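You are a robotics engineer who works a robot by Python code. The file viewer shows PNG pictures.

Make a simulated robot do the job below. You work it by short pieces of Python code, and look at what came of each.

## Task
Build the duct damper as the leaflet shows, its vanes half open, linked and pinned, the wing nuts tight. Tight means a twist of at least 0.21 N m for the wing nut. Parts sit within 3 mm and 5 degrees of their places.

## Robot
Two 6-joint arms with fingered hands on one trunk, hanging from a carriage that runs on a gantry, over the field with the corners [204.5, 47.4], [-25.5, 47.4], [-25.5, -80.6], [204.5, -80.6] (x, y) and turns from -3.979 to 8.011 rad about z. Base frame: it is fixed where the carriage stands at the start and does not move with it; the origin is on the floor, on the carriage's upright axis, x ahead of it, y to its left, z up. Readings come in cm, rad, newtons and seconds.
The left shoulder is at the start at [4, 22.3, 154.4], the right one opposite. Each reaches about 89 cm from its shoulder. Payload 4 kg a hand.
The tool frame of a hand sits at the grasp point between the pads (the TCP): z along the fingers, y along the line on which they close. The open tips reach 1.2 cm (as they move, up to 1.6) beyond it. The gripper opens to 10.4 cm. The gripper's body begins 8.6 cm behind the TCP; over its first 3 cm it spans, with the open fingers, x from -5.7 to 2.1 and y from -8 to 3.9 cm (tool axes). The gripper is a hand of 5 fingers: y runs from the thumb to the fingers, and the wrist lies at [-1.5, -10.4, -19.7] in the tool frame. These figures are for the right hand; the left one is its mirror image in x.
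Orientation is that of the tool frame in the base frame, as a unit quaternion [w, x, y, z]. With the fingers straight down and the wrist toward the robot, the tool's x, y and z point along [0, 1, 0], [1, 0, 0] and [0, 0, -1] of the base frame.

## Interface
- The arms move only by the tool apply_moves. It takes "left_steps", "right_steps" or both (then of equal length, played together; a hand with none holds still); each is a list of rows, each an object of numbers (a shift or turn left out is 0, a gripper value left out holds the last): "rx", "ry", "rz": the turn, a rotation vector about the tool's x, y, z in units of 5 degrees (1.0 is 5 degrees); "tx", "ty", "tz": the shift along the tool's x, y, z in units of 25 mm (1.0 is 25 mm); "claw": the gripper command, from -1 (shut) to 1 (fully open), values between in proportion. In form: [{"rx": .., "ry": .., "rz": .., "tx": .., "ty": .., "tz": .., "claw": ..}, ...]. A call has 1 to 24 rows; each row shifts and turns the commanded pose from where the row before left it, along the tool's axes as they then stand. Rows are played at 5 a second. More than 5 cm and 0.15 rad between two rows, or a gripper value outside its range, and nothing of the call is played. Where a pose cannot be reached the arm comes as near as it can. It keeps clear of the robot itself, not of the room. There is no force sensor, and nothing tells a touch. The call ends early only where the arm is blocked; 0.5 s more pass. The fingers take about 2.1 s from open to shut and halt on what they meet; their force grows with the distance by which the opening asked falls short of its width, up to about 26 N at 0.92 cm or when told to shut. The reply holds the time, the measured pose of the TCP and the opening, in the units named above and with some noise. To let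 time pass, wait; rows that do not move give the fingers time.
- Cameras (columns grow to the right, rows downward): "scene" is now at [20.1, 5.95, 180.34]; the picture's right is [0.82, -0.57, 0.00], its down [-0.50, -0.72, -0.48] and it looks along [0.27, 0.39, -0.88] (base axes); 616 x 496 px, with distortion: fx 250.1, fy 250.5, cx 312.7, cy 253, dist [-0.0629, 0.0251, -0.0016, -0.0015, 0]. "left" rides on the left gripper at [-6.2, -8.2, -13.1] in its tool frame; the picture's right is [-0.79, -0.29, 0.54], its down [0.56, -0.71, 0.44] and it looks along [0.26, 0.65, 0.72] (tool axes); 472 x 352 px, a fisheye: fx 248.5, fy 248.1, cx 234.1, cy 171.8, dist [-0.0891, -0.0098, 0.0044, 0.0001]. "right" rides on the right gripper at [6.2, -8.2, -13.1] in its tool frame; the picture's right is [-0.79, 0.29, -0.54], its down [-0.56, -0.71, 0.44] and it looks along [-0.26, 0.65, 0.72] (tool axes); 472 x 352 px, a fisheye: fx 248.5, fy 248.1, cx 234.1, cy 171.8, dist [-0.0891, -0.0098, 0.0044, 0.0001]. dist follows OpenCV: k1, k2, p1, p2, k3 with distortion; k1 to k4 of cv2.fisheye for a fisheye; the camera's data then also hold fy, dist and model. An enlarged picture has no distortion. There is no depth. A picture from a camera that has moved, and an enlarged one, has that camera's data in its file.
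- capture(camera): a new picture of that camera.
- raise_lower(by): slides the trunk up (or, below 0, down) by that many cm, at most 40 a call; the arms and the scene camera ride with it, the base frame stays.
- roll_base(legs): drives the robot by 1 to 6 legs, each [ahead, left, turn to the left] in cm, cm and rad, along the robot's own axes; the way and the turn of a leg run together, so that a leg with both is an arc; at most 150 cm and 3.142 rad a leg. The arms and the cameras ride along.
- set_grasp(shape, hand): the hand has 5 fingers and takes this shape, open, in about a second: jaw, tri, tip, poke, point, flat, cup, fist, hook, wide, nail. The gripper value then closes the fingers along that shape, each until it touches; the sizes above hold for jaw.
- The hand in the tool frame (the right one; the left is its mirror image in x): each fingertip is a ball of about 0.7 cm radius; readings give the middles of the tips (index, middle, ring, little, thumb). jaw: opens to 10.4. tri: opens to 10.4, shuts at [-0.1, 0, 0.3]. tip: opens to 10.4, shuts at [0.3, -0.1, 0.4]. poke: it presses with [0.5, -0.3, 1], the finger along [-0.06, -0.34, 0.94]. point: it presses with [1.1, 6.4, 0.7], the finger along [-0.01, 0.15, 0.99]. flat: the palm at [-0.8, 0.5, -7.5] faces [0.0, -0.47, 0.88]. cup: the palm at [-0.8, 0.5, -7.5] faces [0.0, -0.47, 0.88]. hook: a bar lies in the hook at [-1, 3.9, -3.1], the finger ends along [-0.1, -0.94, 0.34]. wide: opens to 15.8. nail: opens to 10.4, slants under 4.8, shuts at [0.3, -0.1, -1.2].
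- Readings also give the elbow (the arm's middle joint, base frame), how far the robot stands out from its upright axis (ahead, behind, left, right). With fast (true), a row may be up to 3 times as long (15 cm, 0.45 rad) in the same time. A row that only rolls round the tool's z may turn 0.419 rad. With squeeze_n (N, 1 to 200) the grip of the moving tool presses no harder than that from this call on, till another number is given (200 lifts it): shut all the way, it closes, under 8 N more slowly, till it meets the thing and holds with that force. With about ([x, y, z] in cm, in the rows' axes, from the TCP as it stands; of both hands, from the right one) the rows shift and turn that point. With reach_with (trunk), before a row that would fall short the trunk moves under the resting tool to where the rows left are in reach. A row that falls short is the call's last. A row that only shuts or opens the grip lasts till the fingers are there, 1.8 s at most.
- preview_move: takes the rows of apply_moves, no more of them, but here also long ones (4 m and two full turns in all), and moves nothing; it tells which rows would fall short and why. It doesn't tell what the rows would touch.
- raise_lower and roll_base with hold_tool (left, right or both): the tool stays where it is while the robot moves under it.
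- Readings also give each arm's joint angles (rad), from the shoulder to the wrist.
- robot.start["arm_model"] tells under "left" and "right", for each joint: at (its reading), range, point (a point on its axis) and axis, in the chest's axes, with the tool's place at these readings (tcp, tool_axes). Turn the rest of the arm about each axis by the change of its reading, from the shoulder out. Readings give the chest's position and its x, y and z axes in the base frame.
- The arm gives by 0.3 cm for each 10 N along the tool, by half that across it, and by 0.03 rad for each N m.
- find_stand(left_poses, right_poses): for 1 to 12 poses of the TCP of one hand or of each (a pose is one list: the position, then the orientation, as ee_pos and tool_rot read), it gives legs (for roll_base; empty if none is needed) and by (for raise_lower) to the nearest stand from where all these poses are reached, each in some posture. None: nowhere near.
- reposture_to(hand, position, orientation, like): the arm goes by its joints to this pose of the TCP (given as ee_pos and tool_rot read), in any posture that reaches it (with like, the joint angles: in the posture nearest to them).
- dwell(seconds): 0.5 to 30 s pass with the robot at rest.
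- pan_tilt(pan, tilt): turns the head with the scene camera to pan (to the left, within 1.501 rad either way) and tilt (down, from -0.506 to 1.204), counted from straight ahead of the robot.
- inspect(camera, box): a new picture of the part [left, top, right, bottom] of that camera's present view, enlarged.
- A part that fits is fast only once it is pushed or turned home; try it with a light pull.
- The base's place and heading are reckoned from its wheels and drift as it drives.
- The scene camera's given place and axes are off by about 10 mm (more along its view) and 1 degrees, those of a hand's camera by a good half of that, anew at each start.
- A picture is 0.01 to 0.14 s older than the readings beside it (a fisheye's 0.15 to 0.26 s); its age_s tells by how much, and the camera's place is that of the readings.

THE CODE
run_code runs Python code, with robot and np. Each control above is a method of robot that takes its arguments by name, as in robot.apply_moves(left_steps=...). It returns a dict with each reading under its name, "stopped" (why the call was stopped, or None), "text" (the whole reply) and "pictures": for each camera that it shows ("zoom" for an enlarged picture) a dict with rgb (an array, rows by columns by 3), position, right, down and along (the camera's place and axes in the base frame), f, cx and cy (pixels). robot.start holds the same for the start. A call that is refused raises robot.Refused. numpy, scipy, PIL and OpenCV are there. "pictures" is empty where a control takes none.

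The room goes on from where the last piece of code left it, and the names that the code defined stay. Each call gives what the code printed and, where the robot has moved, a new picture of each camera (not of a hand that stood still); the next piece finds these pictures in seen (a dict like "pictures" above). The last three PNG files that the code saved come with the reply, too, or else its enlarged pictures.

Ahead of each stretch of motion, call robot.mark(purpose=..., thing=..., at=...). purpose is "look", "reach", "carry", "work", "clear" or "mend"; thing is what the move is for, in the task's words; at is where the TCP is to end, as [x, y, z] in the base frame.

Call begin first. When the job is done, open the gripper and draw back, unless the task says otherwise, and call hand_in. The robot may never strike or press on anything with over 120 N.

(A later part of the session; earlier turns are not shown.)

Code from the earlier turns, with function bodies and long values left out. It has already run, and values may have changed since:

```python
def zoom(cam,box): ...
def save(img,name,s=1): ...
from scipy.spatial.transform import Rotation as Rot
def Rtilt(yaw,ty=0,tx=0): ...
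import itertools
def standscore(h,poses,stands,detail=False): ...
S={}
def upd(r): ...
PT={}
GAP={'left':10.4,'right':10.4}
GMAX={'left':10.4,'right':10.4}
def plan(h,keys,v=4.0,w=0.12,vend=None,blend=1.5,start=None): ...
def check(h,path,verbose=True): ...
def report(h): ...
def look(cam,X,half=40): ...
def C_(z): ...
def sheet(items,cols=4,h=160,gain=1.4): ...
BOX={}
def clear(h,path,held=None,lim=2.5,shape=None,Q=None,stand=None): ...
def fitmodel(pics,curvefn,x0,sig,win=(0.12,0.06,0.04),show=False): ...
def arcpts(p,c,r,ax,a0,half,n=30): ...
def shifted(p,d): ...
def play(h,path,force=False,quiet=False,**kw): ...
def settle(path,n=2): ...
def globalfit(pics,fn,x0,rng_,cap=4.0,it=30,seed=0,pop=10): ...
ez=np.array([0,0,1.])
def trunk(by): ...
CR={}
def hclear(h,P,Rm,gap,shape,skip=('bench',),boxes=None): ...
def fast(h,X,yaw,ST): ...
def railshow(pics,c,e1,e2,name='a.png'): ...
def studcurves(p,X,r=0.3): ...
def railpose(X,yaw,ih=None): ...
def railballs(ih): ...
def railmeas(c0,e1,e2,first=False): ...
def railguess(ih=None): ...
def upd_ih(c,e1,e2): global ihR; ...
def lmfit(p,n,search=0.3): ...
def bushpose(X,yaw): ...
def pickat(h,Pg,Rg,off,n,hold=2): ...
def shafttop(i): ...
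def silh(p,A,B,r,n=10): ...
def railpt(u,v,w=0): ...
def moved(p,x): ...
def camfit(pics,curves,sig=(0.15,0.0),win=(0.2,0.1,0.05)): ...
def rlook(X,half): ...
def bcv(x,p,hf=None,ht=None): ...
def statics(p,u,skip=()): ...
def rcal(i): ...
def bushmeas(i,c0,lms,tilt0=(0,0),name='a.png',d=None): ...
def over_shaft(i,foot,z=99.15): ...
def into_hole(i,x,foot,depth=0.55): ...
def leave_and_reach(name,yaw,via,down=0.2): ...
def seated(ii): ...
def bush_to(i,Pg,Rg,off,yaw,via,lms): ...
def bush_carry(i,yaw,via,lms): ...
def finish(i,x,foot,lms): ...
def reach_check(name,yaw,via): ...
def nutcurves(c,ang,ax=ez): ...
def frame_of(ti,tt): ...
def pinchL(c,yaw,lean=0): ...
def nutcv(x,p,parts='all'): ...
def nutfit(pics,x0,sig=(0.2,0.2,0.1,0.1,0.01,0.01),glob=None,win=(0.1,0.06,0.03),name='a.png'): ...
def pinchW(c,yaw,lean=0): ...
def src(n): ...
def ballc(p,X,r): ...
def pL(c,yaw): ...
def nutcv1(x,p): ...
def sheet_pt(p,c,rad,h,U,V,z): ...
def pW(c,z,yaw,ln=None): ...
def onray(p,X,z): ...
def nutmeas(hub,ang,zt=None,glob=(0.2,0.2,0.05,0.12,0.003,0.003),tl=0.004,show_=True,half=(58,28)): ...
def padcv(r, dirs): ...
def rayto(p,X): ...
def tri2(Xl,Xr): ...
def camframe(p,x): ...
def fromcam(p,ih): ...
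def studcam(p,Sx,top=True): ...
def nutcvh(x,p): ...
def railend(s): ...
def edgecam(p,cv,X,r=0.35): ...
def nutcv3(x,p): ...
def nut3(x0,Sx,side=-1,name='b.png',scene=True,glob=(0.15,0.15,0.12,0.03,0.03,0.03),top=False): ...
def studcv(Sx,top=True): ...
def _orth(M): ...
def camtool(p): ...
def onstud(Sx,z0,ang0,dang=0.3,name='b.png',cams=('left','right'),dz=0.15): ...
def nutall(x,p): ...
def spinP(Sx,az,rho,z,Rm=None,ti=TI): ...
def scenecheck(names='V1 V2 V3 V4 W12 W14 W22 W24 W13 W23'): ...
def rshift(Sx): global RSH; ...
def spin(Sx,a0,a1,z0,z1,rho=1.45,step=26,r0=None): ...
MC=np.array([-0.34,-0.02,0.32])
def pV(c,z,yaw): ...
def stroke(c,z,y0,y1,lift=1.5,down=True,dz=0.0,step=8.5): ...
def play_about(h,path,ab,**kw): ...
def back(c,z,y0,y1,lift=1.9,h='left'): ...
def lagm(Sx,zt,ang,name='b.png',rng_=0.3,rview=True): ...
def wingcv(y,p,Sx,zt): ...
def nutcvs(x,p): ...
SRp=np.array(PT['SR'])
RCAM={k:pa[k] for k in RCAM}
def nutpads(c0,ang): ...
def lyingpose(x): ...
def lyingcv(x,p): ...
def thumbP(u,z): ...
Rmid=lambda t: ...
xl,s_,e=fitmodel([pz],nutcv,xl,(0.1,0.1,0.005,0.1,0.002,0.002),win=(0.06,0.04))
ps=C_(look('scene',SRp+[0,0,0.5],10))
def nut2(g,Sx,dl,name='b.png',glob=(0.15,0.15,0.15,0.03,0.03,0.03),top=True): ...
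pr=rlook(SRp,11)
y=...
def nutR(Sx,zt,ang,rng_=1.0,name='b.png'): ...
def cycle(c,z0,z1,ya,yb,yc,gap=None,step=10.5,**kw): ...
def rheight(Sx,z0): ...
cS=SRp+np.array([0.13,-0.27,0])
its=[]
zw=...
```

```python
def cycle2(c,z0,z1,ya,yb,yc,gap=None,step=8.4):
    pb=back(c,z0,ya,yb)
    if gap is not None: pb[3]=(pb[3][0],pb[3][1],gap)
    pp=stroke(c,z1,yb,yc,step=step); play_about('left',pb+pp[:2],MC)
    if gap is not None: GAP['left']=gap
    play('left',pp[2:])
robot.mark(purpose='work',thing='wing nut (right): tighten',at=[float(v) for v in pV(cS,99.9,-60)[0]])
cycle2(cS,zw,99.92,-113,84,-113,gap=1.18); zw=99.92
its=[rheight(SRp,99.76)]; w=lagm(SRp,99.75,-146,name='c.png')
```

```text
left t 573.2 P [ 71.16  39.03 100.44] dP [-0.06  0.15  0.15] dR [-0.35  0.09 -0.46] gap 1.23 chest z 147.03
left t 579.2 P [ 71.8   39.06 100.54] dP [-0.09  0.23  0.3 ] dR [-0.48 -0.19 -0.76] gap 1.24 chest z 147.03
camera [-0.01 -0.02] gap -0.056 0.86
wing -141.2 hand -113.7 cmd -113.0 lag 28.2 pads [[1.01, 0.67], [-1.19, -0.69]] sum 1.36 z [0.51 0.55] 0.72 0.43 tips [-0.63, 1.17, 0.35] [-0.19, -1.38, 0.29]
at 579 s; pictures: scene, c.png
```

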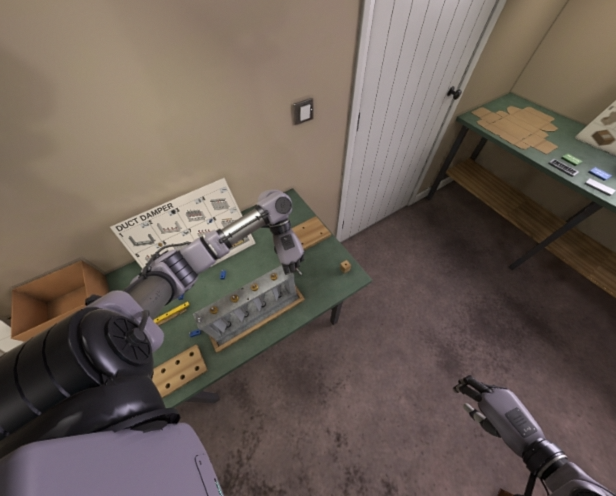

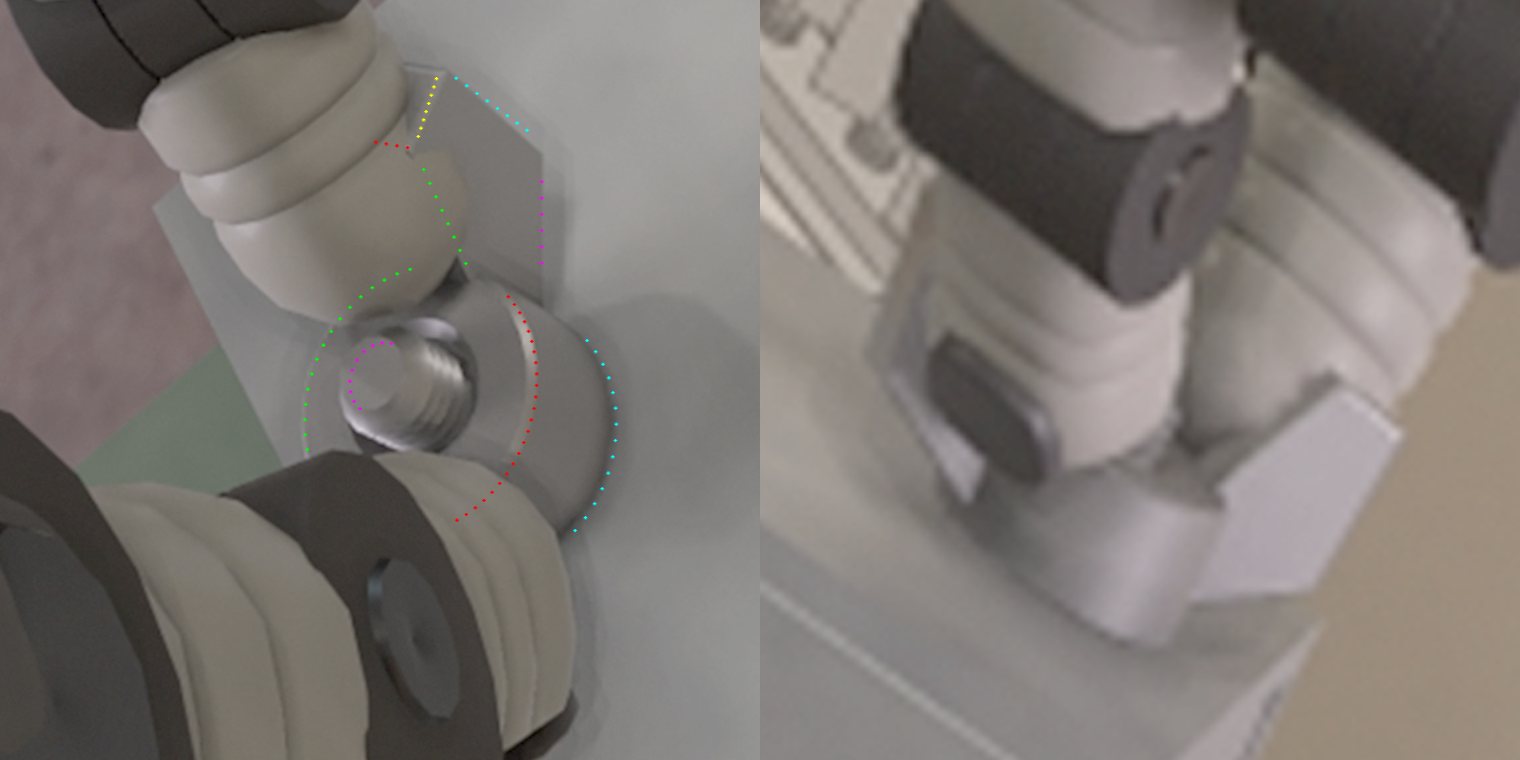

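```python
cycle2(cS,zw,99.9,-113,84,0,gap=1.48); zw=99.9
w=lagm(SRp,99.735,-25,name='c.png')
```

```text
left t 582.7 P [ 71.27  39.19 100.63] dP [0.05 0.31 0.36] dR [-0.45 -0.14 -0.12] gap 1.57 chest z 147.03
left t 585.4 P [ 71.41  39.55 100.46] dP [-0.09  0.32  0.24] dR [ 0.    0.   -0.03] gap 1.69 chest z 147.03
wing -23.0 hand -0.2 cmd 0.0 lag 23.0 pads [[1.23, 0.63], [-1.3, -0.74]] sum 1.37 z [0.31 0.54] 0.82 0.69 tips [-0.65, 1.38, 0.45] [-0.23, -1.47, 0.22]
at 585 s; pictures: scene, left, c.png
```

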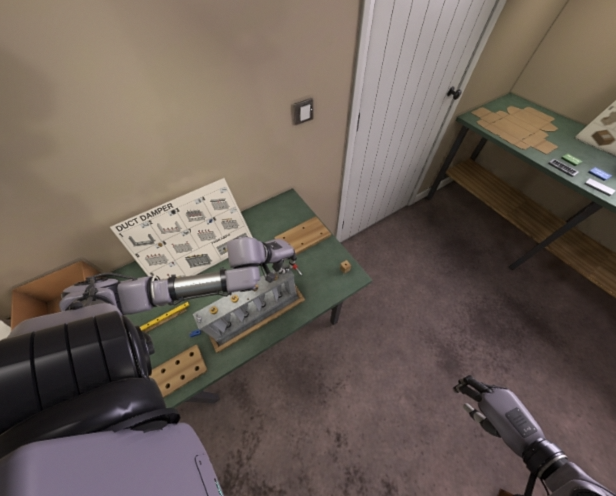

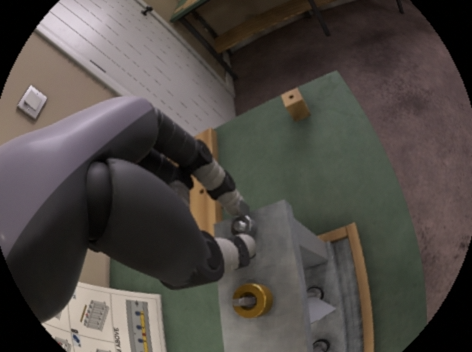

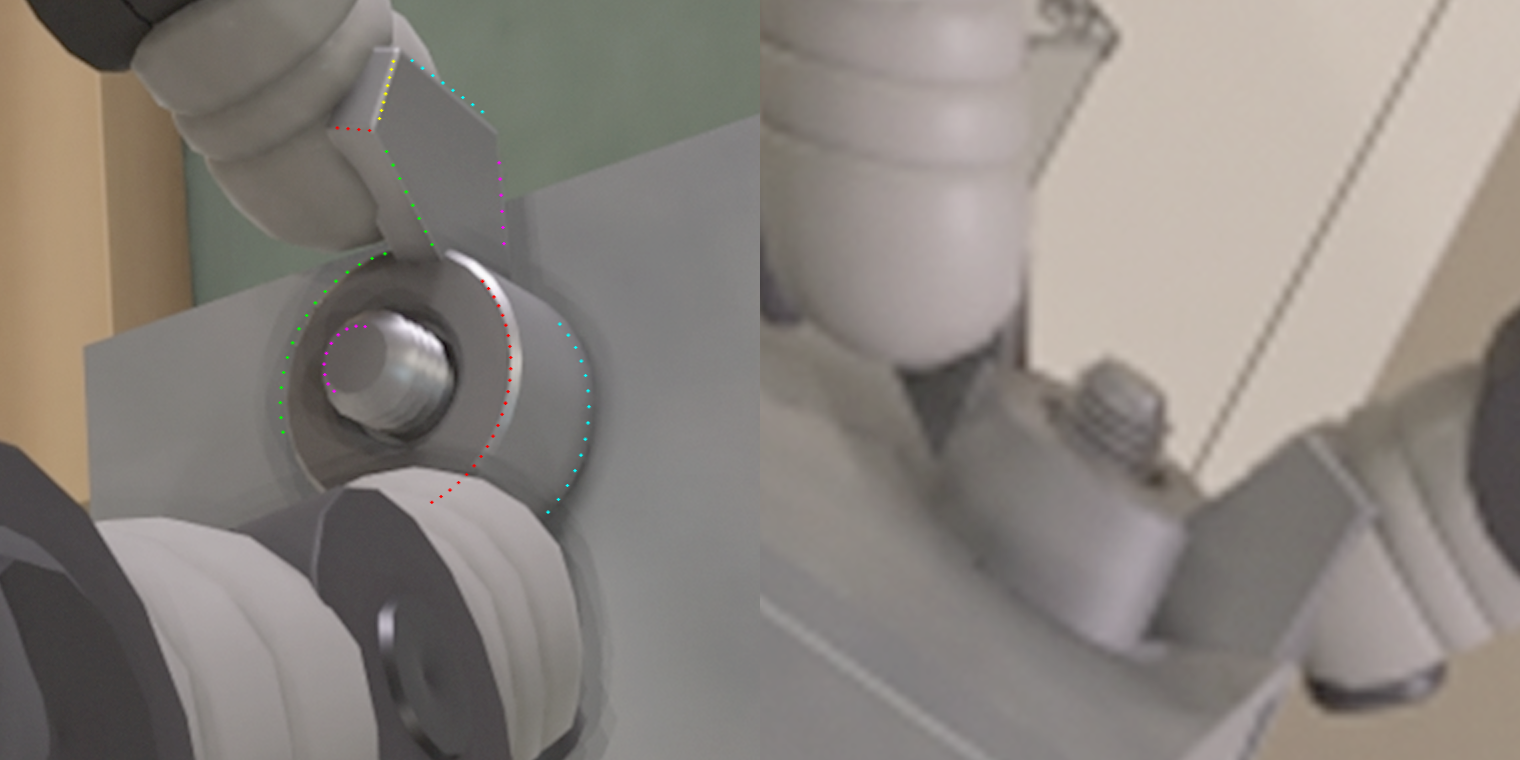

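```python
play('left',settle(stroke(cS,zw,0,-46,down=False,step=7.6,dz=0.05),1)); zw-=0.05
w=lagm(SRp,99.73,-65,name='c.png')
```

```text
left t 587.5 P [ 71.78  39.5  100.45] dP [0.02 0.32 0.28] dR [-0.41  0.03  0.15] gap 1.69 chest z 147.07
wing -60.1 hand -45.9 cmd -46.0 lag 14.1 pads [[1.23, 0.55], [-1.4, -0.71]] sum 1.26 z [0.32 0.4 ] 0.8 0.74 tips [-0.65, 1.38, 0.45] [-0.52, -1.53, 0.36]
at 587 s; pictures: scene, left, c.png
```

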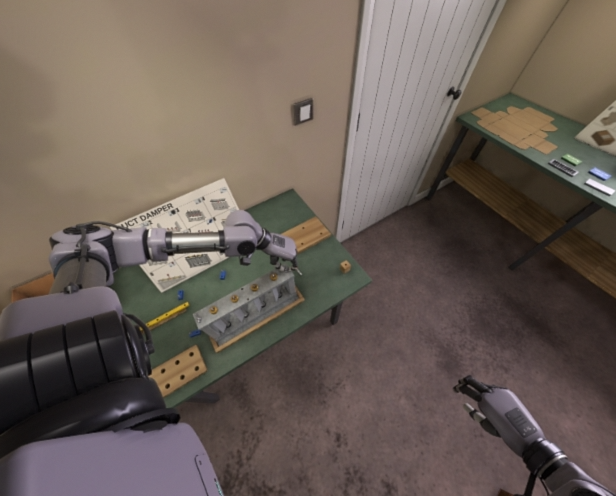

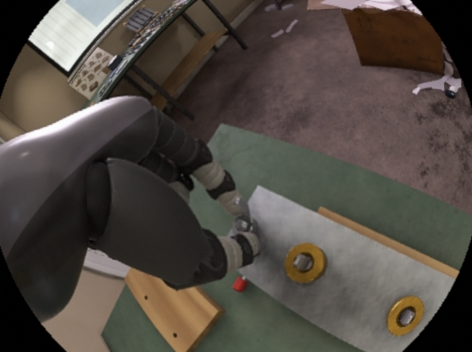

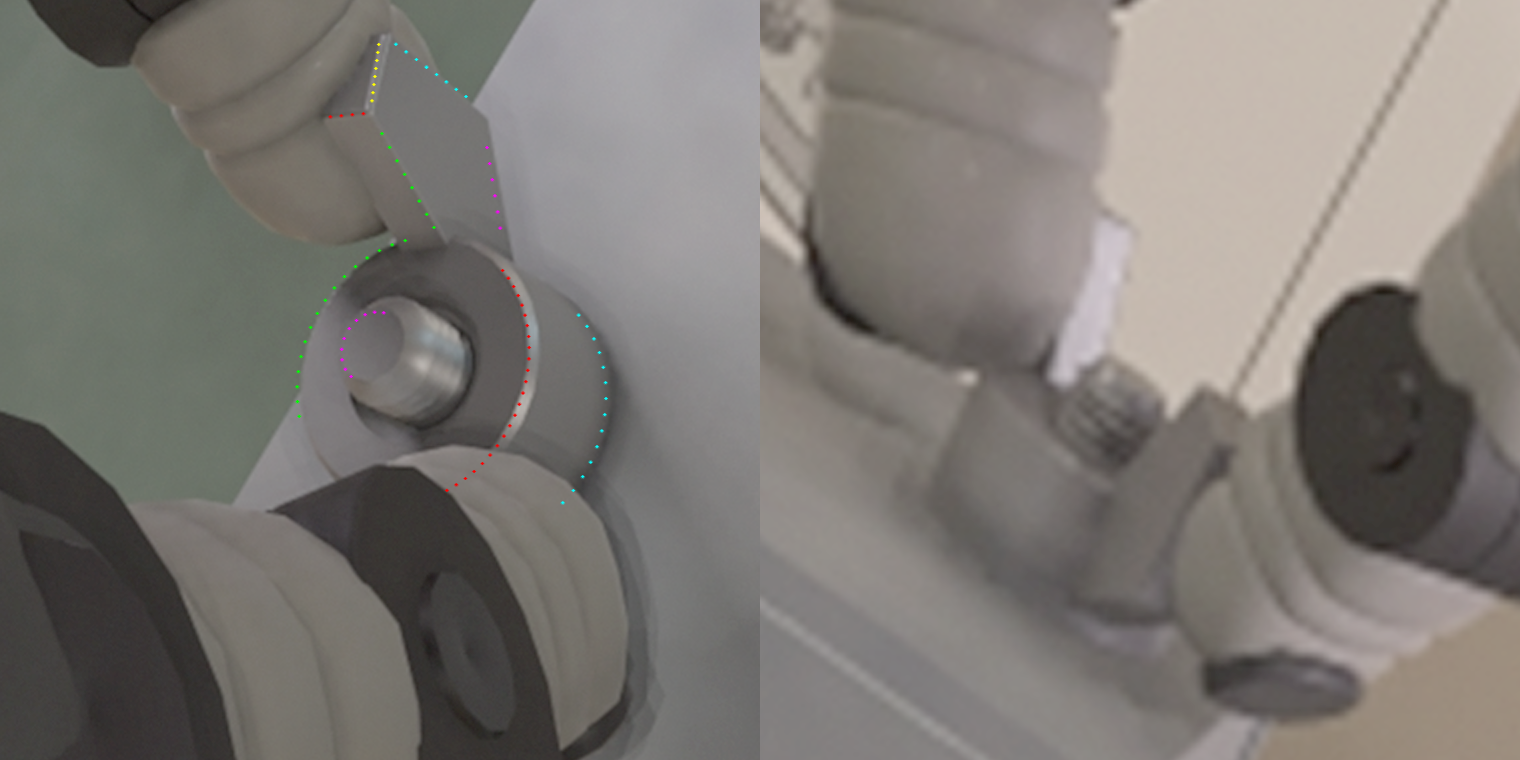

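```python
play('left',settle([(*pV(cS,zw,y),None) for y in(-50,-55,-58)],1))
w=lagm(SRp,99.73,-68,name='c.png')
```

```text
left t 588.6 P [ 71.93  39.42 100.49] dP [0.12 0.29 0.32] dR [-0.33 -0.39  0.41] gap 1.66 chest z 147.07
wing -69.5 hand -57.7 cmd -58.0 lag 11.5 pads [[1.32, 0.57], [-1.36, -0.61]] sum 1.17 z [0.3  0.39] 0.86 0.86 tips [-0.65, 1.38, 0.45] [-0.54, -1.55, 0.33]
at 589 s; pictures: scene, left, c.png
```

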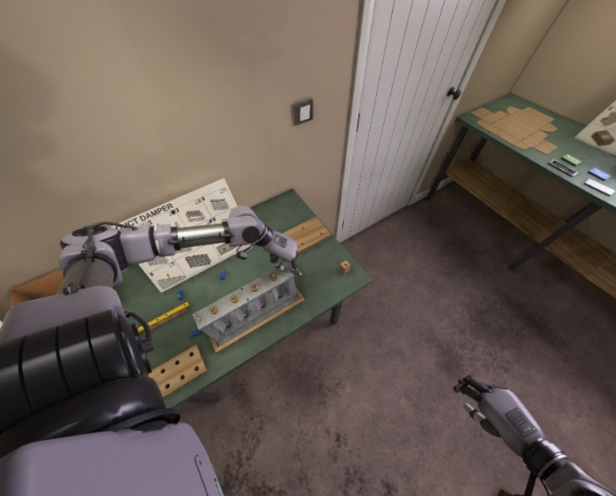

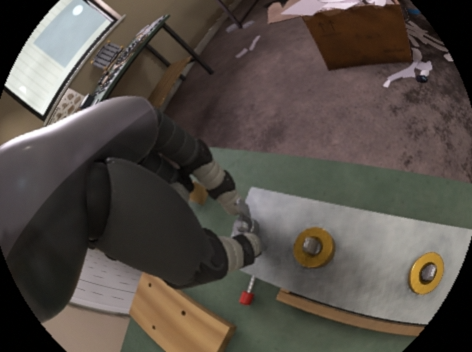

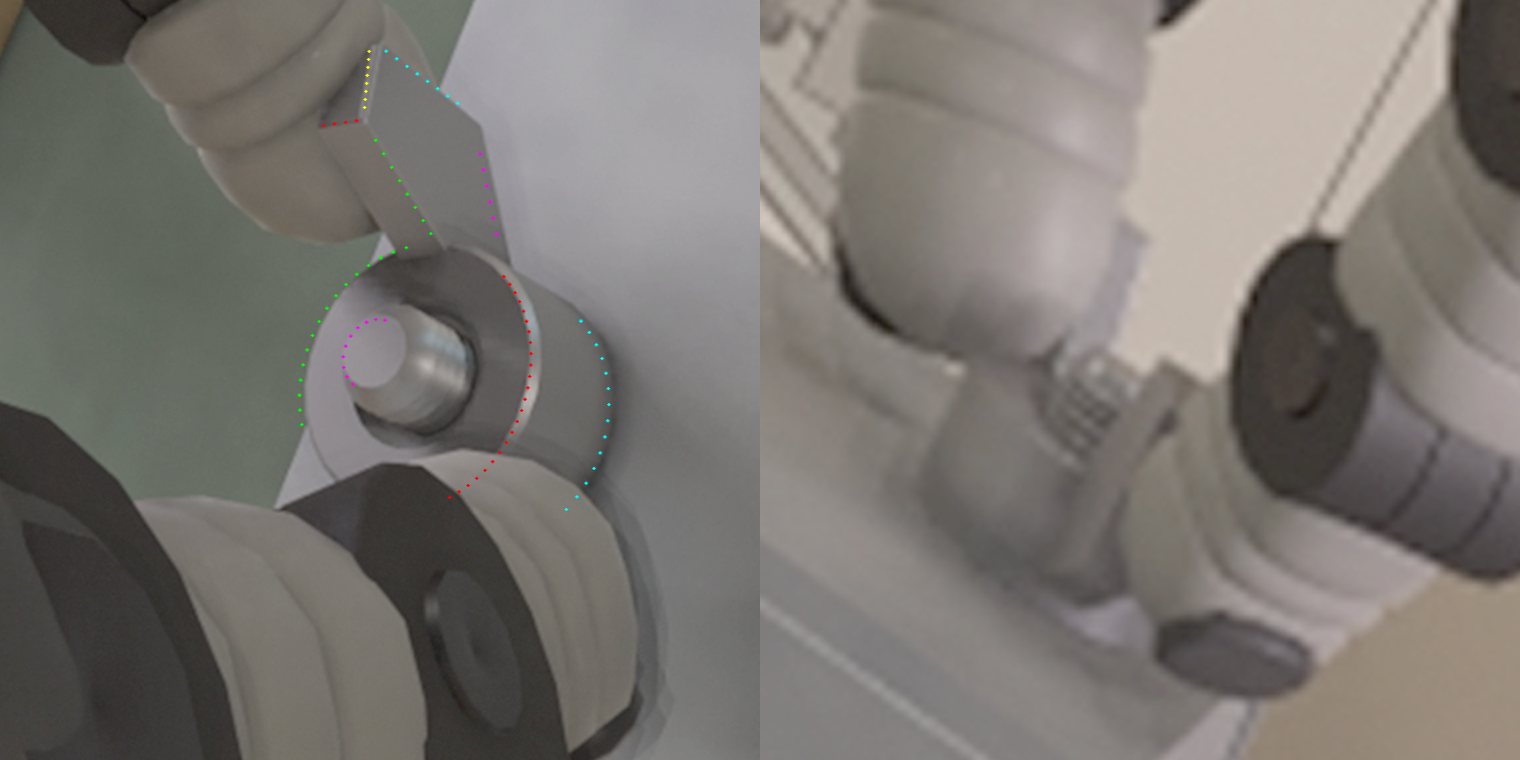

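```python
z=zoom('scene',[108,172,262,296]); save(z['rgb'],'a.png',1.6)
z=zoom('scene',[150,228,256,294]); save(z['rgb'],'b.png',2.2)
its=[]
for k in('C1','C2','C4','C3'):
    c,a=CR[k]; X=c+1.0*np.array([np.cos(np.radians(a)),np.sin(np.radians(a)),0]); p=C_(look('scene',X,8)); its.append((p,[c[None]],X,3.0))
save(sheet(its,4,210,1.6),'c.png')
```

```text
at 589 s; pictures: a.png, b.png, c.png
```

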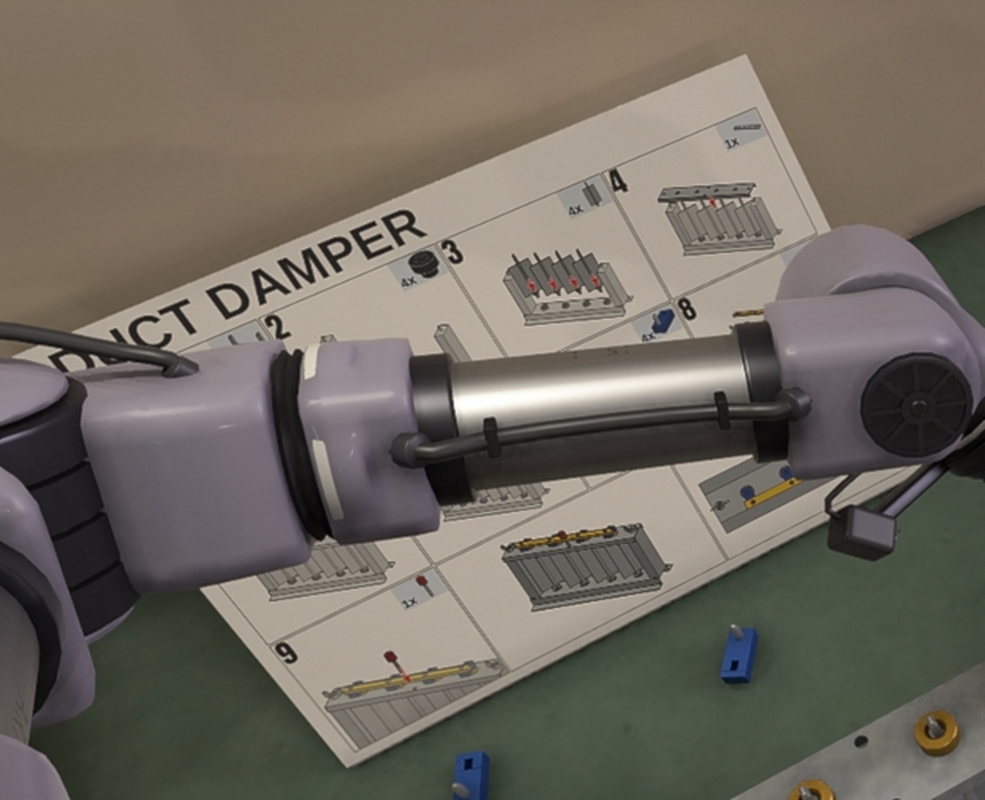

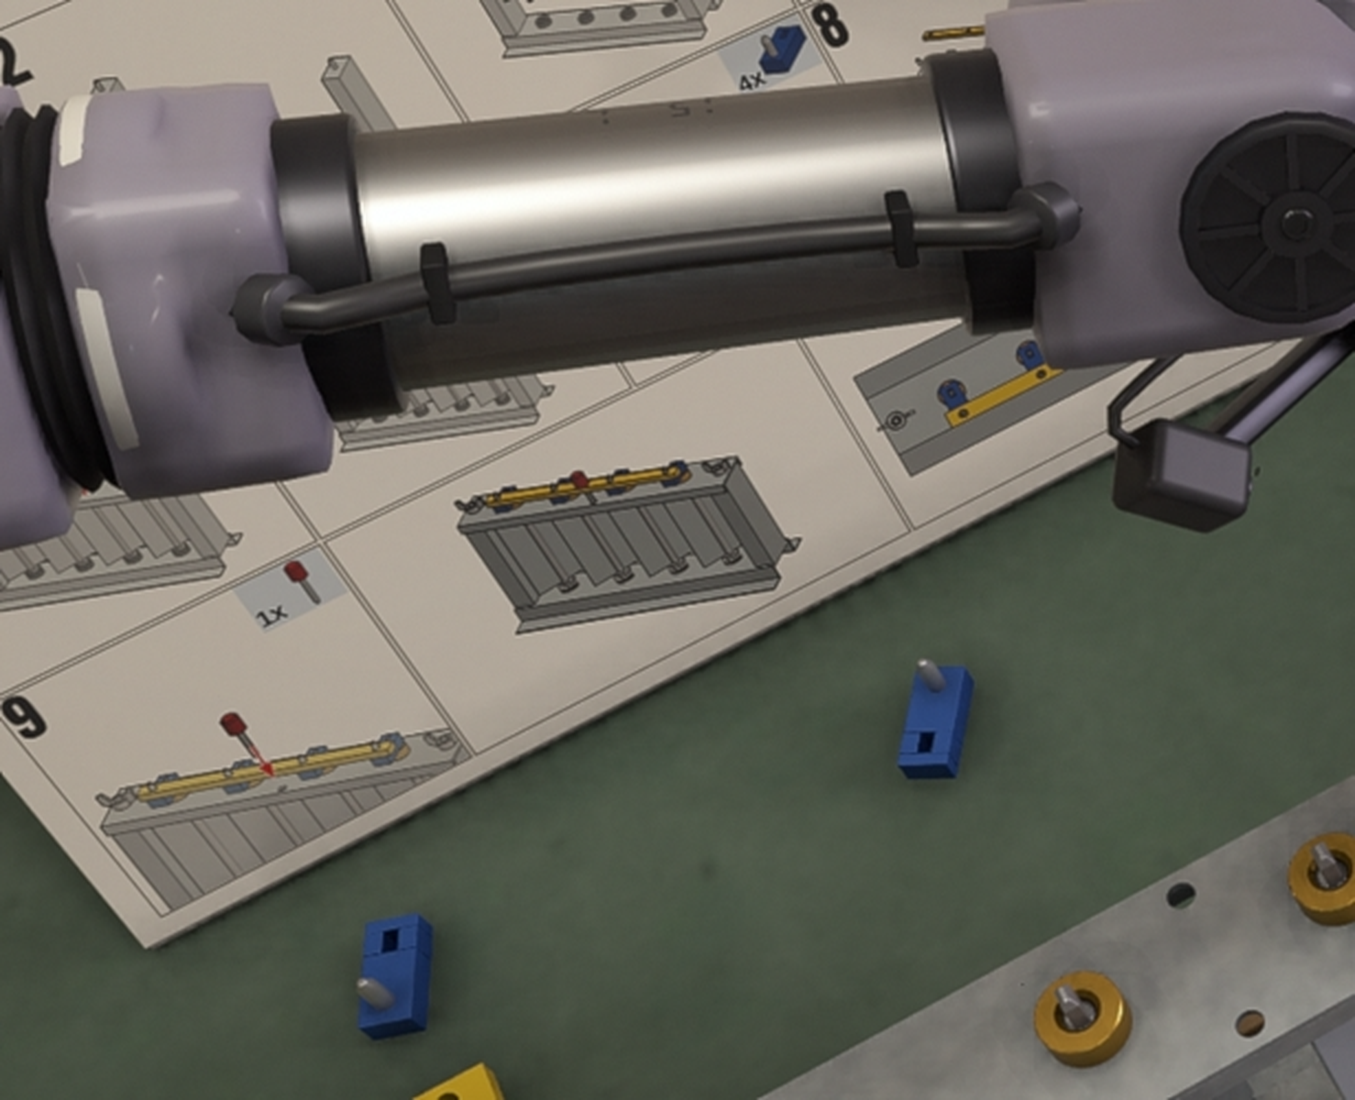

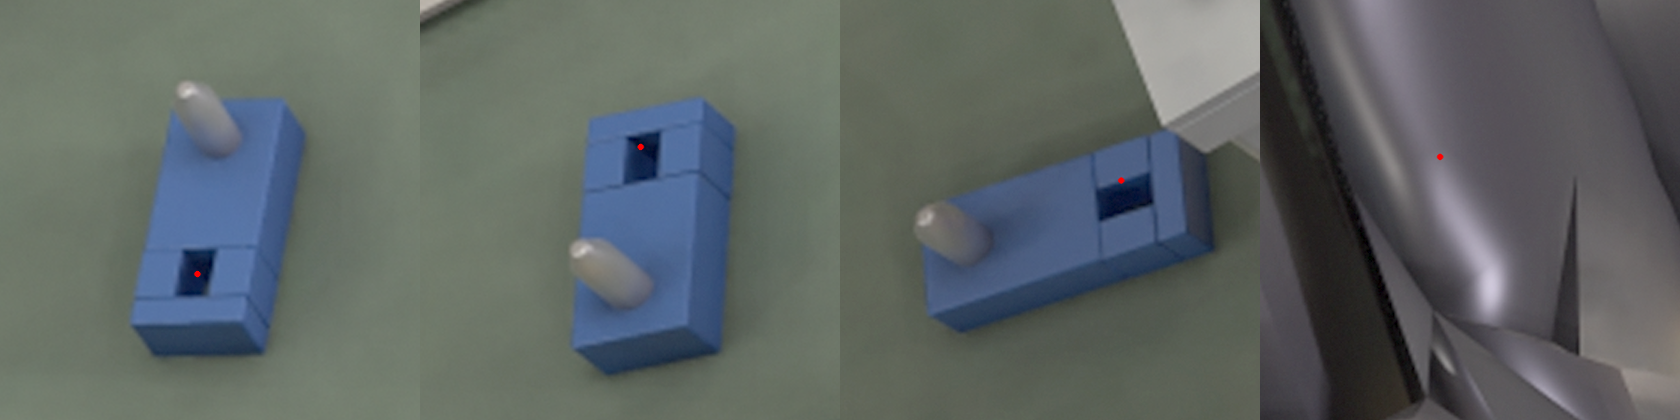

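```python
CG=dict(a=0.8,b=2.8,W=0.8,H=1.0,sl=0.4,sw=0.235,pin=2.1,rp=0.29,hp=1.6)
def crankframe(x):
    "x: slot centre on the top face, azimuth, pitch (about the cross axis), roll"
    Rm=Rot.from_euler('ZYX',[x[3],x[4],x[5]]).as_matrix(); return np.array(x[:3]),Rm
def crankcv(x,p,G=None,parts=('top','slot','side','pin'),k=1.0):
    G=G or CG; c,Rm=crankframe(x); W_=lambda u,v,w:c+Rm@np.array([u,v,w]); cam=Rm.T@(p['position']-c)
    L=lambda A,B,n=8,m=0.12:(np.linspace(A+(B-A)*m,B-(B-A)*m,n),0); a,b,W,H=G['a'],G['b'],G['W'],G['H']; o=[]
    cs=[(-a,-W),(b,-W),(b,W),(-a,W)]; vis=[cam[1]<-W,cam[0]>b,cam[1]>W,cam[0]<-a]
    for i in range(4):
        A,B=cs[i],cs[(i+1)%4]; n=14 if i%2==0 else 7
        if 'top' in parts: o.append(L(W_(*A,0),W_(*B,0),n))
        if 'side' in parts and vis[i]: o.append(L(W_(*A,-H),W_(*B,-H),n))
        if 'side' in parts and (vis[i] or vis[i-1]): o.append(L(W_(*A,0),W_(*A,-H),4,0.2))
    if 'slot' in parts:
        q=[(-G['sl'],-G['sw']),(G['sl'],-G['sw']),(G['sl'],G['sw']),(-G['sl'],G['sw'])]; o+=[L(W_(*q[i],0),W_(*q[(i+1)%4],0),6 if i%2==0 else 4,0.15) for i in range(4)]
    if 'pin' in parts:
        ax=Rm[:,2]; o+=silh(p,W_(G['pin'],0,0.1),W_(G['pin'],0,G['hp']-0.6),G['rp'],6)+[(arcpts(p,W_(G['pin'],0,0),G['rp'],ax,0,70,8),0),(arcpts(p,W_(G['pin'],0,G['hp']-0.05),0.13,ax,180,70,6),0)]
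    return o
DS=np.array([-0.04,0.09,0]); cpics={}; cx={}
for k,(p,_,X,_r) in zip(('C1','C2','C4'),its):
    p=shifted(p,DS); p['key']=k; cpics[k]=p; c,a=CR[k]
    x,sc=globalfit([p],lambda x,p:crankcv(x,p),np.r_[c[:2],82.93,np.radians(a),0,0],np.array([0.35,0.35,0.002,0.12,0.001,0.001]),it=40,pop=15); cx[k]=x; print(k,x[:3],np.degrees(x[3]),sc)
kk=list(CG)
def allcv(y,p):
    i=('C1','C2','C4').index(p['key']); G=dict(zip(kk,y[9:])); return crankcv(np.r_[y[3*i:3*i+2],81.93+G['H'],y[3*i+2],0,0],p,G)
y0=np.r_[np.concatenate([np.r_[cx[k][:2],cx[k][3]] for k in('C1','C2','C4')]),[CG[k] for k in kk]]
y,s_,e=fitmodel(list(cpics.values()),allcv,y0,[0.15,0.15,0.05]*3+[0.15]*9,win=(0.15,0.1,0.06,0.04)); print(y[:9].reshape(3,3),dict(zip(kk,y[9:].round(3))),s_[9:].round(3),e)
save(sheet([(p,[X for X,_ in allcv(y,p)],np.r_[y[3*i:3*i+2],82.9]+np.array([np.cos(y[3*i+2]),np.sin(y[3*i+2]),0]),2.8) for i,p in enumerate(cpics.values())],3,290,1.6),'c.png')
```

```text
C1 [51.07 59.34 82.93] 57.83836646079556 0.9998554447724658
C2 [34.42 61.96 82.93] 249.72166727342827 0.9975392364646083
C4 [34.82 43.15 82.93] 165.1944220450158 0.9548261341529769
Traceback (most recent call last):
  File "code305", line 27, in <module>
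    y,s_,e=fitmodel(list(cpics.values()),allcv,y0,[0.15,0.15,0.05]*3+[0.15]*9,win=(0.15,0.1,0.06,0.04)); print(y[:9].reshape(3,3),dict(zip(kk,y[9:].round(3))),s_[9:].round(3),e)
           ~~~~~~~~^^^^^^^^^^^^^^^^^^^^^^^^^^^^^^^^^^^^^^^^^^^^^^^^^^^^^^^^^^^^^^^^^^^^^^^^^^^^^^^^^^^^
  File "code33", line 29, in fitmodel
    s=least_squares(lambda x_:np.r_[res(x_),(x_-x0)/sig],x,loss='cauchy',x_scale=sig); x=s.x
  File "code33", line 29, in <lambda>
    s=least_squares(lambda x_:np.r_[res(x_),(x_-x0)/sig],x,loss='cauchy',x_scale=sig); x=s.x
                                    ~~~^^^^
  File "code33", line 27, in res
    for (X,pol),(e,n,wt) in zip(curvefn(x_,p),pp): r.append(((proj(p,X)-e)*n).sum(1)*wt)
                                                              ~~~~~~~~~^~
ValueError: operands could not be broadcast together with shapes (4,2) (14,2)
at 589 s; pictures: none, as the robot has not moved
```

```python
def crankcv(x,p,G=None,parts=('top','slot','side','pin'),fix=False):
    G=G or CG; c,Rm=crankframe(x); W_=lambda u,v,w:c+Rm@np.array([u,v,w]); cam=Rm.T@(p['position']-c)
    L=lambda A,B,n=8,m=0.12:(np.linspace(A+(B-A)*m,B-(B-A)*m,n),0); a,b,W,H=G['a'],G['b'],G['W'],G['H']; o=[]
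    cs=[(-a,-W),(b,-W),(b,W),(-a,W)]; D=0.06*abs(cam[2])
    if fix or '_vis' not in p: p['_vis']=[cam[1]<-W-D,cam[0]>b+D,cam[1]>W+D,cam[0]<-a-D]
    vis=p['_vis']
    for i in range(4):
        A,B=cs[i],cs[(i+1)%4]; n=14 if i%2==0 else 7
        if 'top' in parts: o.append(L(W_(*A,0),W_(*B,0),n))
        if 'side' in parts and vis[i]: o.append(L(W_(*A,-H),W_(*B,-H),n))
        if 'side' in parts and (vis[i] or vis[i-1]): o.append(L(W_(*A,0),W_(*A,-H),4,0.2))
    if 'slot' in parts:
        q=[(-G['sl'],-G['sw']),(G['sl'],-G['sw']),(G['sl'],G['sw']),(-G['sl'],G['sw'])]; o+=[L(W_(*q[i],0),W_(*q[(i+1)%4],0),6 if i%2==0 else 4,0.15) for i in range(4)]
    if 'pin' in parts:
        ax=Rm[:,2]; o+=silh(p,W_(G['pin'],0,0.1),W_(G['pin'],0,G['hp']-0.6),G['rp'],6)+[(arcpts(p,W_(G['pin'],0,0),G['rp'],ax,0,70,8),0),(arcpts(p,W_(G['pin'],0,G['hp']-0.05),0.13,ax,180,70,6),0)]
    return o
y,s_,e=fitmodel(list(cpics.values()),allcv,y0,[0.15,0.15,0.05]*3+[0.15]*9,win=(0.15,0.1,0.06,0.04)); print(y[:9].reshape(3,3),dict(zip(kk,y[9:].round(3))),s_[9:].round(3),e)
save(sheet([(p,[X for X,_ in allcv(y,p)],np.r_[y[3*i:3*i+2],82.9]+np.array([np.cos(y[3*i+2]),np.sin(y[3*i+2]),0]),2.8) for i,p in enumerate(cpics.values())],3,290,1.6),'c.png')
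```

```text
[[51.11 59.27  1.02]
 [34.42 61.91  4.35]
 [34.83 43.17  2.9 ]] {'a': np.float64(0.788), 'b': np.float64(2.786), 'W': np.float64(0.79), 'H': np.float64(1.066), 'sl': np.float64(0.389), 'sw': np.float64(0.241), 'pin': np.float64(2.095), 'rp': np.float64(0.294), 'hp': np.float64(1.62)} [0.01 0.01 0.   0.01 0.   0.   0.01 0.   0.01] 0.4143838335022171
at 589 s; pictures: c.png
```

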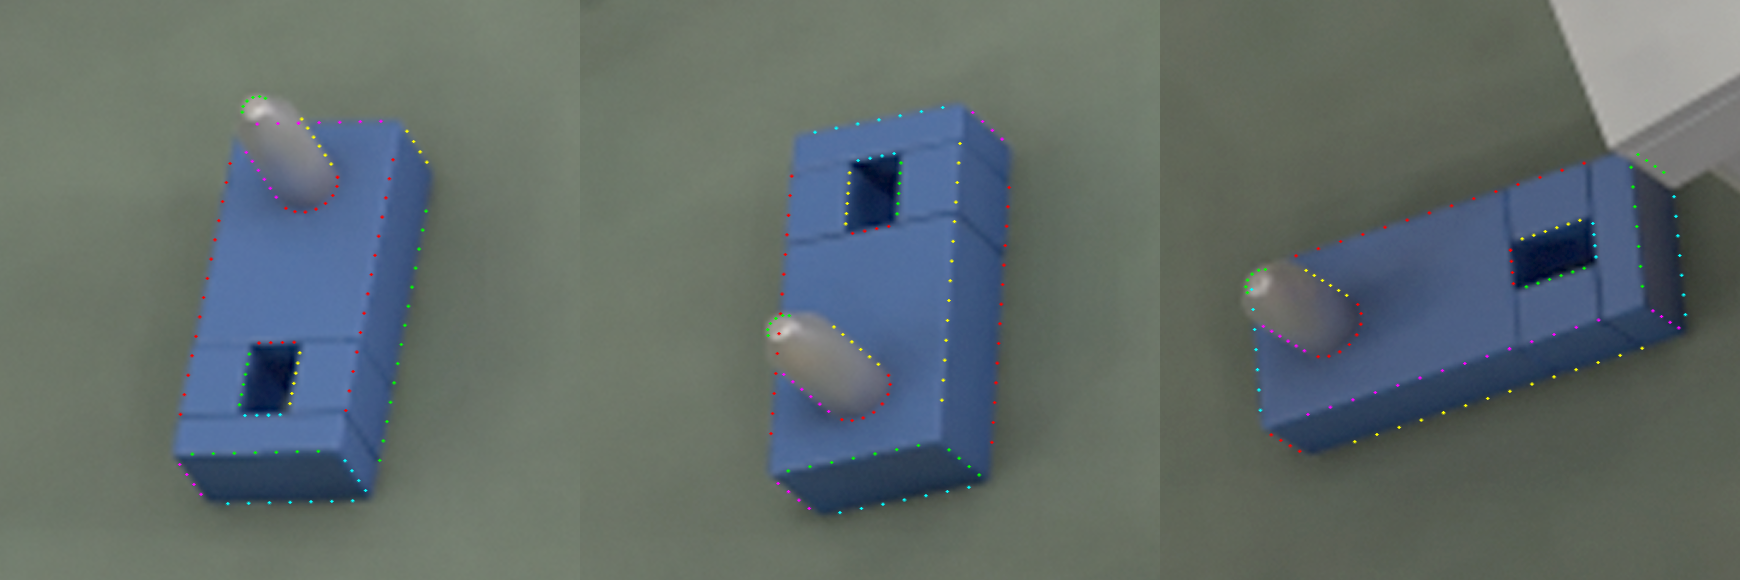

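```python
CG={k:float(v) for k,v in zip(kk,y[9:])}
for i,k in enumerate(('C1','C2','C4')): CR[k]=(np.r_[y[3*i:3*i+2],83.0],np.degrees(y[3*i+2]))
CR['C3']=(np.r_[CR['C3'][0][:2],83.0],CR['C3'][1])
print(CR); print({k:(BOX[k][0].round(1),BOX[k][2].round(1)) for k in('leaflet','carton','wall','board8','link','rack')},BOX['leaflet'][1].round(2))
HH=[np.r_[PT['V%d'%i][:2],101.0] for i in(1,2,3,4)]; print(HH)
def cpose(c,a,opt,u=1.0,dz=0.0,lean=0):
    "tool pose for the crank with slot top c and direction a; opt 0: pin toward tool -x"
    Rm=Rtilt(a+90+180*opt,lean,0); X=np.array(c,float)+u*np.array([np.cos(np.radians(a)),np.sin(np.radians(a)),0])+[0,0,-0.17+dz]; return X-Rm@np.array([0.15,-0.05,0.35]),Rm
for k in CR:
    for opt in(0,1):
        print(k,opt,round((CR[k][1]+90+180*opt+180)%360-180),[hclear('left',*cpose(*CR[k],opt,lean=l),3.0,'tri') for l in(0,8,-8)])
for opt in(0,1): print('place',opt,[hclear('left',*cpose(H_,-90,opt),3.0,'tri',skip=('toprail','postL','postR','shaft%d'%(i+1),'bush%d'%(i+1))) for i,H_ in enumerate(HH)])
cur=(36.62,-7.13,147.03,2.9)
for k in CR: print(k,standscore('left',[cpose(*CR[k],o) for o in(0,1)],[cur]).round(2))
print([standscore('left',[cpose(H_,-90,o) for o in(0,1)],[cur]).round(2).tolist() for H_ in HH])
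```

```text
{'C1': (array([51.11, 59.27, 83.  ]), np.float64(58.23196684678974)), 'C2': (array([34.42, 61.91, 83.  ]), np.float64(249.2635041849386)), 'C3': (array([13.21, 42.83, 83.  ]), np.float64(282.4314856829313)), 'C4': (array([34.83, 43.17, 83.  ]), np.float64(165.87711524289367))}
{'leaflet': (array([48.6, 74.3, 95.2]), array([21.1,  0.2, 15.1])), 'carton': (array([-2.5, 75.4, 89. ]), array([12.,  8.,  7.])), 'wall': (array([ 25.,  86., 125.]), array([175.,   4., 125.])), 'board8': (array([23. , 34.2, 82.6]), array([10. ,  5.2,  0.6])), 'link': (array([24. , 55.2, 83. ]), array([11.6,  0.7,  1. ])), 'rack': (array([88.9, 58.2, 83. ]), array([11.4,  6.2,  1. ]))} [[ 1.   -0.02 -0.01]
 [ 0.02  0.88  0.48]
 [ 0.   -0.48  0.88]]
[array([ 45.57,  39.11, 101.  ]), array([ 52.57,  39.1 , 101.  ]), array([ 59.57,  39.09, 101.  ]), array([ 66.57,  39.08, 101.  ])]
C1 0 148 [(3.8, 'fingers-leaflet'), (3.5, 'fingers-leaflet'), (4.1, 'fingers-leaflet')]
C1 1 -32 [(4.8, 'wrist-leaflet'), (5.0, 'thumb-leaflet'), (2.6, 'wrist-leaflet')]
C2 0 -21 [(2.1, 'fingers-link'), (1.8, 'fingers-link'), (2.4, 'fingers-link')]
C2 1 159 [(2.8, 'fingers-link'), (2.8, 'fingers-leaflet'), (2.0, 'fingers-link')]
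C3 0 12 [(1.3, 'fingers-board8'), (1.1, 'fingers-board8'), (1.3, 'fingers-board8')]
C3 1 -168 [(1.2, 'fingers-board8'), (1.2, 'fingers-board8'), (1.2, 'fingers-board8')]
C4 0 -104 [(0.3, 'palm-postL'), (0.8, 'fingers-board8'), (-1.1, 'palm-postL')]
C4 1 76 [(0.8, 'thumb-board8'), (0.8, 'thumb-board8'), (0.9, 'thumb-board8')]
place 0 [(1.8, 'thumb-studL'), (2.7, 'fingers-shaft3'), (2.7, 'fingers-shaft4'), (1.6, 'fingers-studR')]
place 1 [(1.6, 'fingers-studL'), (2.6, 'fingers-blade2'), (2.6, 'fingers-blade3'), (1.7, 'thumb-studR')]
C1 [[ 0.6  -3.76]]
C2 [[-5.24  0.42]]
C3 [[-14.35  -4.22]]
C4 [[0.34 0.1 ]]
[[[-39.36, -0.52]], [[-21.46, -4.1]], [[-3.61, -13.01]], [[0.22, -16.97]]]
at 589 s; pictures: none, as the robot has not moved
```

```python
ST=np.array(list(itertools.product(np.arange(-24,92,3.),np.arange(-40,13,3.),(141,147,153),np.arange(-40,131,10.))))
print(len(ST))
def fs(h,P,yaw): 
    return np.minimum(np.nan_to_num(fast(h,P,yaw,ST),nan=-9),np.nan_to_num(fast(h,np.array(P)+[0,0,3],yaw,ST),nan=-9))
PKc={};PLc={}
for h in('left','right'):
    for k in('C2','C3','C4'):
        for o in(0,1): P_,R_c=cpose(*CR[k],o); PKc[h,k,o]=fs(h,P_,CR[k][1]+90+180*o)
    for i in(0,1,2):
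        for o in(0,1): P_,R_c=cpose(HH[i],-90,o); PLc[h,i,o]=fs(h,P_,180*o)
    for yw in(90,-90): PKc[h,'LK',yw]=fs(h,[23.9,55.2,84],yw); PLc[h,'LK',yw]=fs(h,[56.07,37,101.8],yw)
def job(k,i,hs=('left','right')): 
    A=np.array([np.minimum(PKc[h,k,o],PLc[h,i,o]) for h in hs for o in(0,1)]); return A.max(0),A.argmax(0)
def lk(hs=('left','right')):
    A=np.array([np.minimum(PKc[h,'LK',a],PLc[h,'LK',b]) for h in hs for a in(90,-90) for b in(90,-90)]); return A.max(0),A.argmax(0)
res=[]
for perm in itertools.permutations((0,1,2)):
    J=[job(k,i) for k,i in zip(('C2','C3','C4'),perm)]; M_=np.min([j[0] for j in J],0); L_,La=lk()
    for nm,MM in(('3',M_),('3+link',np.minimum(M_,L_))):
        i=MM.argmax(); res.append((nm,round(MM[i],2),perm,ST[i].tolist(),[int(j[1][i]) for j in J],int(La[i])))
for r in sorted(res,key=lambda r:(r[0],-r[1])): print(r)
```

```text
37908
('3', np.float64(0.32), (0, 1, 2), [-15.0, 11.0, 141.0, -10.0], [0, 0, 0], 0)
('3', np.float64(0.32), (0, 2, 1), [-15.0, 11.0, 141.0, -10.0], [0, 0, 0], 0)
('3', np.float64(0.32), (1, 0, 2), [-15.0, 11.0, 141.0, -10.0], [0, 0, 0], 0)
('3', np.float64(0.32), (1, 2, 0), [-15.0, 11.0, 141.0, -10.0], [0, 0, 0], 0)
('3', np.float64(0.32), (2, 0, 1), [-15.0, 11.0, 141.0, -10.0], [0, 0, 0], 0)
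('3', np.float64(0.32), (2, 1, 0), [-15.0, 11.0, 141.0, -10.0], [0, 0, 0], 0)
('3+link', np.float64(0.21), (0, 1, 2), [-12.0, 11.0, 147.0, -20.0], [0, 0, 0], 0)
('3+link', np.float64(0.21), (0, 2, 1), [-12.0, 11.0, 147.0, -20.0], [0, 0, 0], 0)
('3+link', np.float64(0.21), (1, 0, 2), [-12.0, 11.0, 147.0, -20.0], [0, 0, 0], 0)
('3+link', np.float64(0.21), (1, 2, 0), [-12.0, 11.0, 147.0, -20.0], [0, 0, 0], 0)
('3+link', np.float64(0.21), (2, 0, 1), [-12.0, 11.0, 147.0, -20.0], [0, 0, 0], 0)
('3+link', np.float64(0.21), (2, 1, 0), [-12.0, 11.0, 147.0, -20.0], [0, 0, 0], 0)
at 589 s; pictures: none, as the robot has not moved
```

```python
keys=[(*pV(cS,100.15,-46),None),(*pV(cS,101.0,-36),None),(*pV(cS,102.6,-30),None),(*pV([70,42],106.5,-10),None,3.0)]
path=[(p_,r_,None) for p_,r_,g in plan('left',keys,v=1.0,w=0.13,blend=1.2)]
print(check('left',path)); clear('left',path[3:],lim=2.0)
robot.mark(purpose='clear',thing='wing nut (right), now tight',at=[float(v) for v in path[-1][0]])
play('left',path,squeeze_n=12)
r=upd(robot.set_grasp(shape='tri',hand='left')); GAP['left']=GMAX['left']; print(S['left_fingertips'],S['left_finger_gap'],GMAX); report('left')
ps=shifted(C_(look('scene',SRp,9)),DS); x,sc=globalfit([ps],nutcv,np.r_[SRp[:2],99.74,np.radians(-69),0,0],np.array([0.2,0.2,0.005,0.3,0.002,0.002])); print('right nut',x[:3],np.degrees(x[3]),sc); WR_ANG=np.degrees(x[3])
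pr=rlook(SRp,11); save(sheet([(pr,[],SRp,2.4),(ps,[],SRp,3.2)],2,300,1.6),'b.png')
```

```text
rows 9 err 27.17 margins [0.28 1.12 0.15 1.42 1.25 2.07] min|q6| 0.28 max dq [0.42 0.31 0.18 0.67 0.37 0.69] end q [-0.43  1.12  2.36  1.44 -0.76 -0.08]
False
clear {'fingers-postR': (1.6, 0), 'fingers-toprail': (1.6, 0), 'fingers-studR': (0.8, 0), 'thumb-postR': (1.6, 0), 'thumb-toprail': (1.6, 0), 'thumb-studR': (0.5, 0)}
["left hand would fall short: row 6, 7, 8, 9 (row 6: the arm can't take that pose from this posture; short by 0.5 cm and 0.035 rad; the last pose is in reach with the trunk moved by 5.0 cm; with reach_with the robot looks for a place from which the rows are in reach)"]
rows 9 err 27.17 margins [0.28 1.12 0.15 1.42 1.25 2.07] min|q6| 0.28 max dq [0.42 0.31 0.18 0.67 0.37 0.69] end q [-0.43  1.12  2.36  1.44 -0.76 -0.08]
Traceback (most recent call last):
  File "code309", line 5, in <module>
    play('left',path,squeeze_n=12)
    ~~~~^^^^^^^^^^^^^^^^^^^^^^^^^^
  File "code52", line 7, in play
    if t!=['every row is in reach']: print(t); check(h,path); raise RuntimeError('path not reachable')
                                                              ^^^^^^^^^^^^^^^^^^^^^^^^^^^^^^^^^^^^^^^^
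RuntimeError: path not reachable
at 589 s; pictures: scene
```

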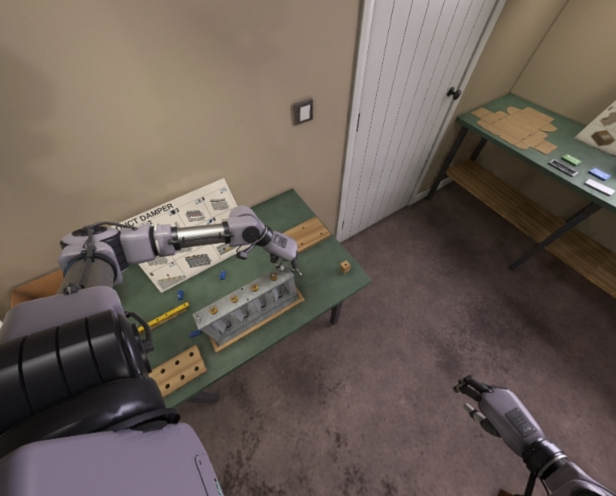

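```python
poses=[cpose(*CR['C1'],0),cpose(*CR['C1'],0,dz=8),cpose([58,50,105],-20,0),cpose([64,43,104.5],-70,0),cpose(HH[3],-90,0,dz=3),cpose(HH[3],-90,0),pV([71,41],105,0)]
for z_ in(147,149,151,153,155,157): print(z_,standscore('left',poses,[(36.62,-7.13,z_,2.9)]).round(2))
for y_ in(0,15,30,45): print(y_,standscore('left',[pV([71.5,41],z_,y_) for z_ in(103,104,105,106)],[cur]).round(2))
```

```text
147 [[  0.6    0.38  -9.21 -11.09  -5.74   0.21  -2.26]]
149 [[ 0.5   0.42 -6.42 -5.01 -1.45  0.38  0.44]]
151 [[ 0.3   0.47 -3.84 -1.66  0.33  0.46  0.48]]
153 [[-0.3   0.53  0.18  0.28  0.42  0.48  0.53]]
155 [[-2.84  0.6   0.35  0.38  0.47  0.48  0.58]]
157 [[-4.45  0.5   0.43  0.44  0.48  0.47  0.62]]
0 [[ 0.44  0.43 -0.73 -3.12]]
15 [[0.41 0.39 0.36 0.34]]
30 [[0.42 0.39 0.36 0.34]]
45 [[0.46 0.43 0.4  0.38]]
at 589 s; pictures: none, as the robot has not moved
```

```python
keys=[(*pV(cS,100.15,-46),None),(*pV(cS,101.0,-36),None),(*pV(cS,102.4,-28),None)]
path=[(p_,r_,None) for p_,r_,g in plan('left',keys,v=1.0,w=0.13,blend=1.2)]
robot.mark(purpose='clear',thing='wing nut (right), now tight',at=[float(v) for v in path[-1][0]+[0,0,4]])
play('left',path,squeeze_n=12); trunk(4.0)
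r=upd(robot.set_grasp(shape='tri',hand='left')); GAP['left']=GMAX['left']; print(S['left_fingertips'],S['left_finger_gap'],GMAX); report('left')
ps=shifted(C_(look('scene',SRp,9)),DS); x,sc=globalfit([ps],nutcv,np.r_[SRp[:2],99.74,np.radians(-69),0,0],np.array([0.2,0.2,0.005,0.3,0.002,0.002])); print('right nut',x[:3],np.degrees(x[3]),sc); WR_ANG=np.degrees(x[3])
pa=C_(look('right',SRp,12)); RCAM={k:pa[k].copy() for k in RCAM}
pr=rlook(SRp,11); save(sheet([(pr,[],SRp,2.4),(ps,[],SRp,3.2)],2,300,1.6),'b.png')
```

```text
left t 590.2 P [ 71.61  39.32 102.88] dP [-0.05  0.1   0.16] dR [-0.48  0.06 -0.22] gap 1.53 chest z 147.07
None chest [ 36.68  -7.25 150.99] [array([-0.09,  0.24,  0.21]), array([0.15, 0.07, 0.19])]
[[-1.09, 5.69, 0.37], [0.99, 5.22, 0.51], [2.54, -0.77, -5.66], [4.24, -0.97, -6.17], [-0.02, -5.67, 0.27]] 9.49 {'left': 10.4, 'right': 10.4}
left t 592.2 P [ 71.57  39.45 106.94] dP [-0.09  0.23  0.22] dR [-0.48  0.06 -0.38] gap 9.49 chest z 151.0
right nut [71.4  39.07 99.74] -67.75665122990372 0.8683727016024322
at 593 s; pictures: scene, right, left, b.png
```

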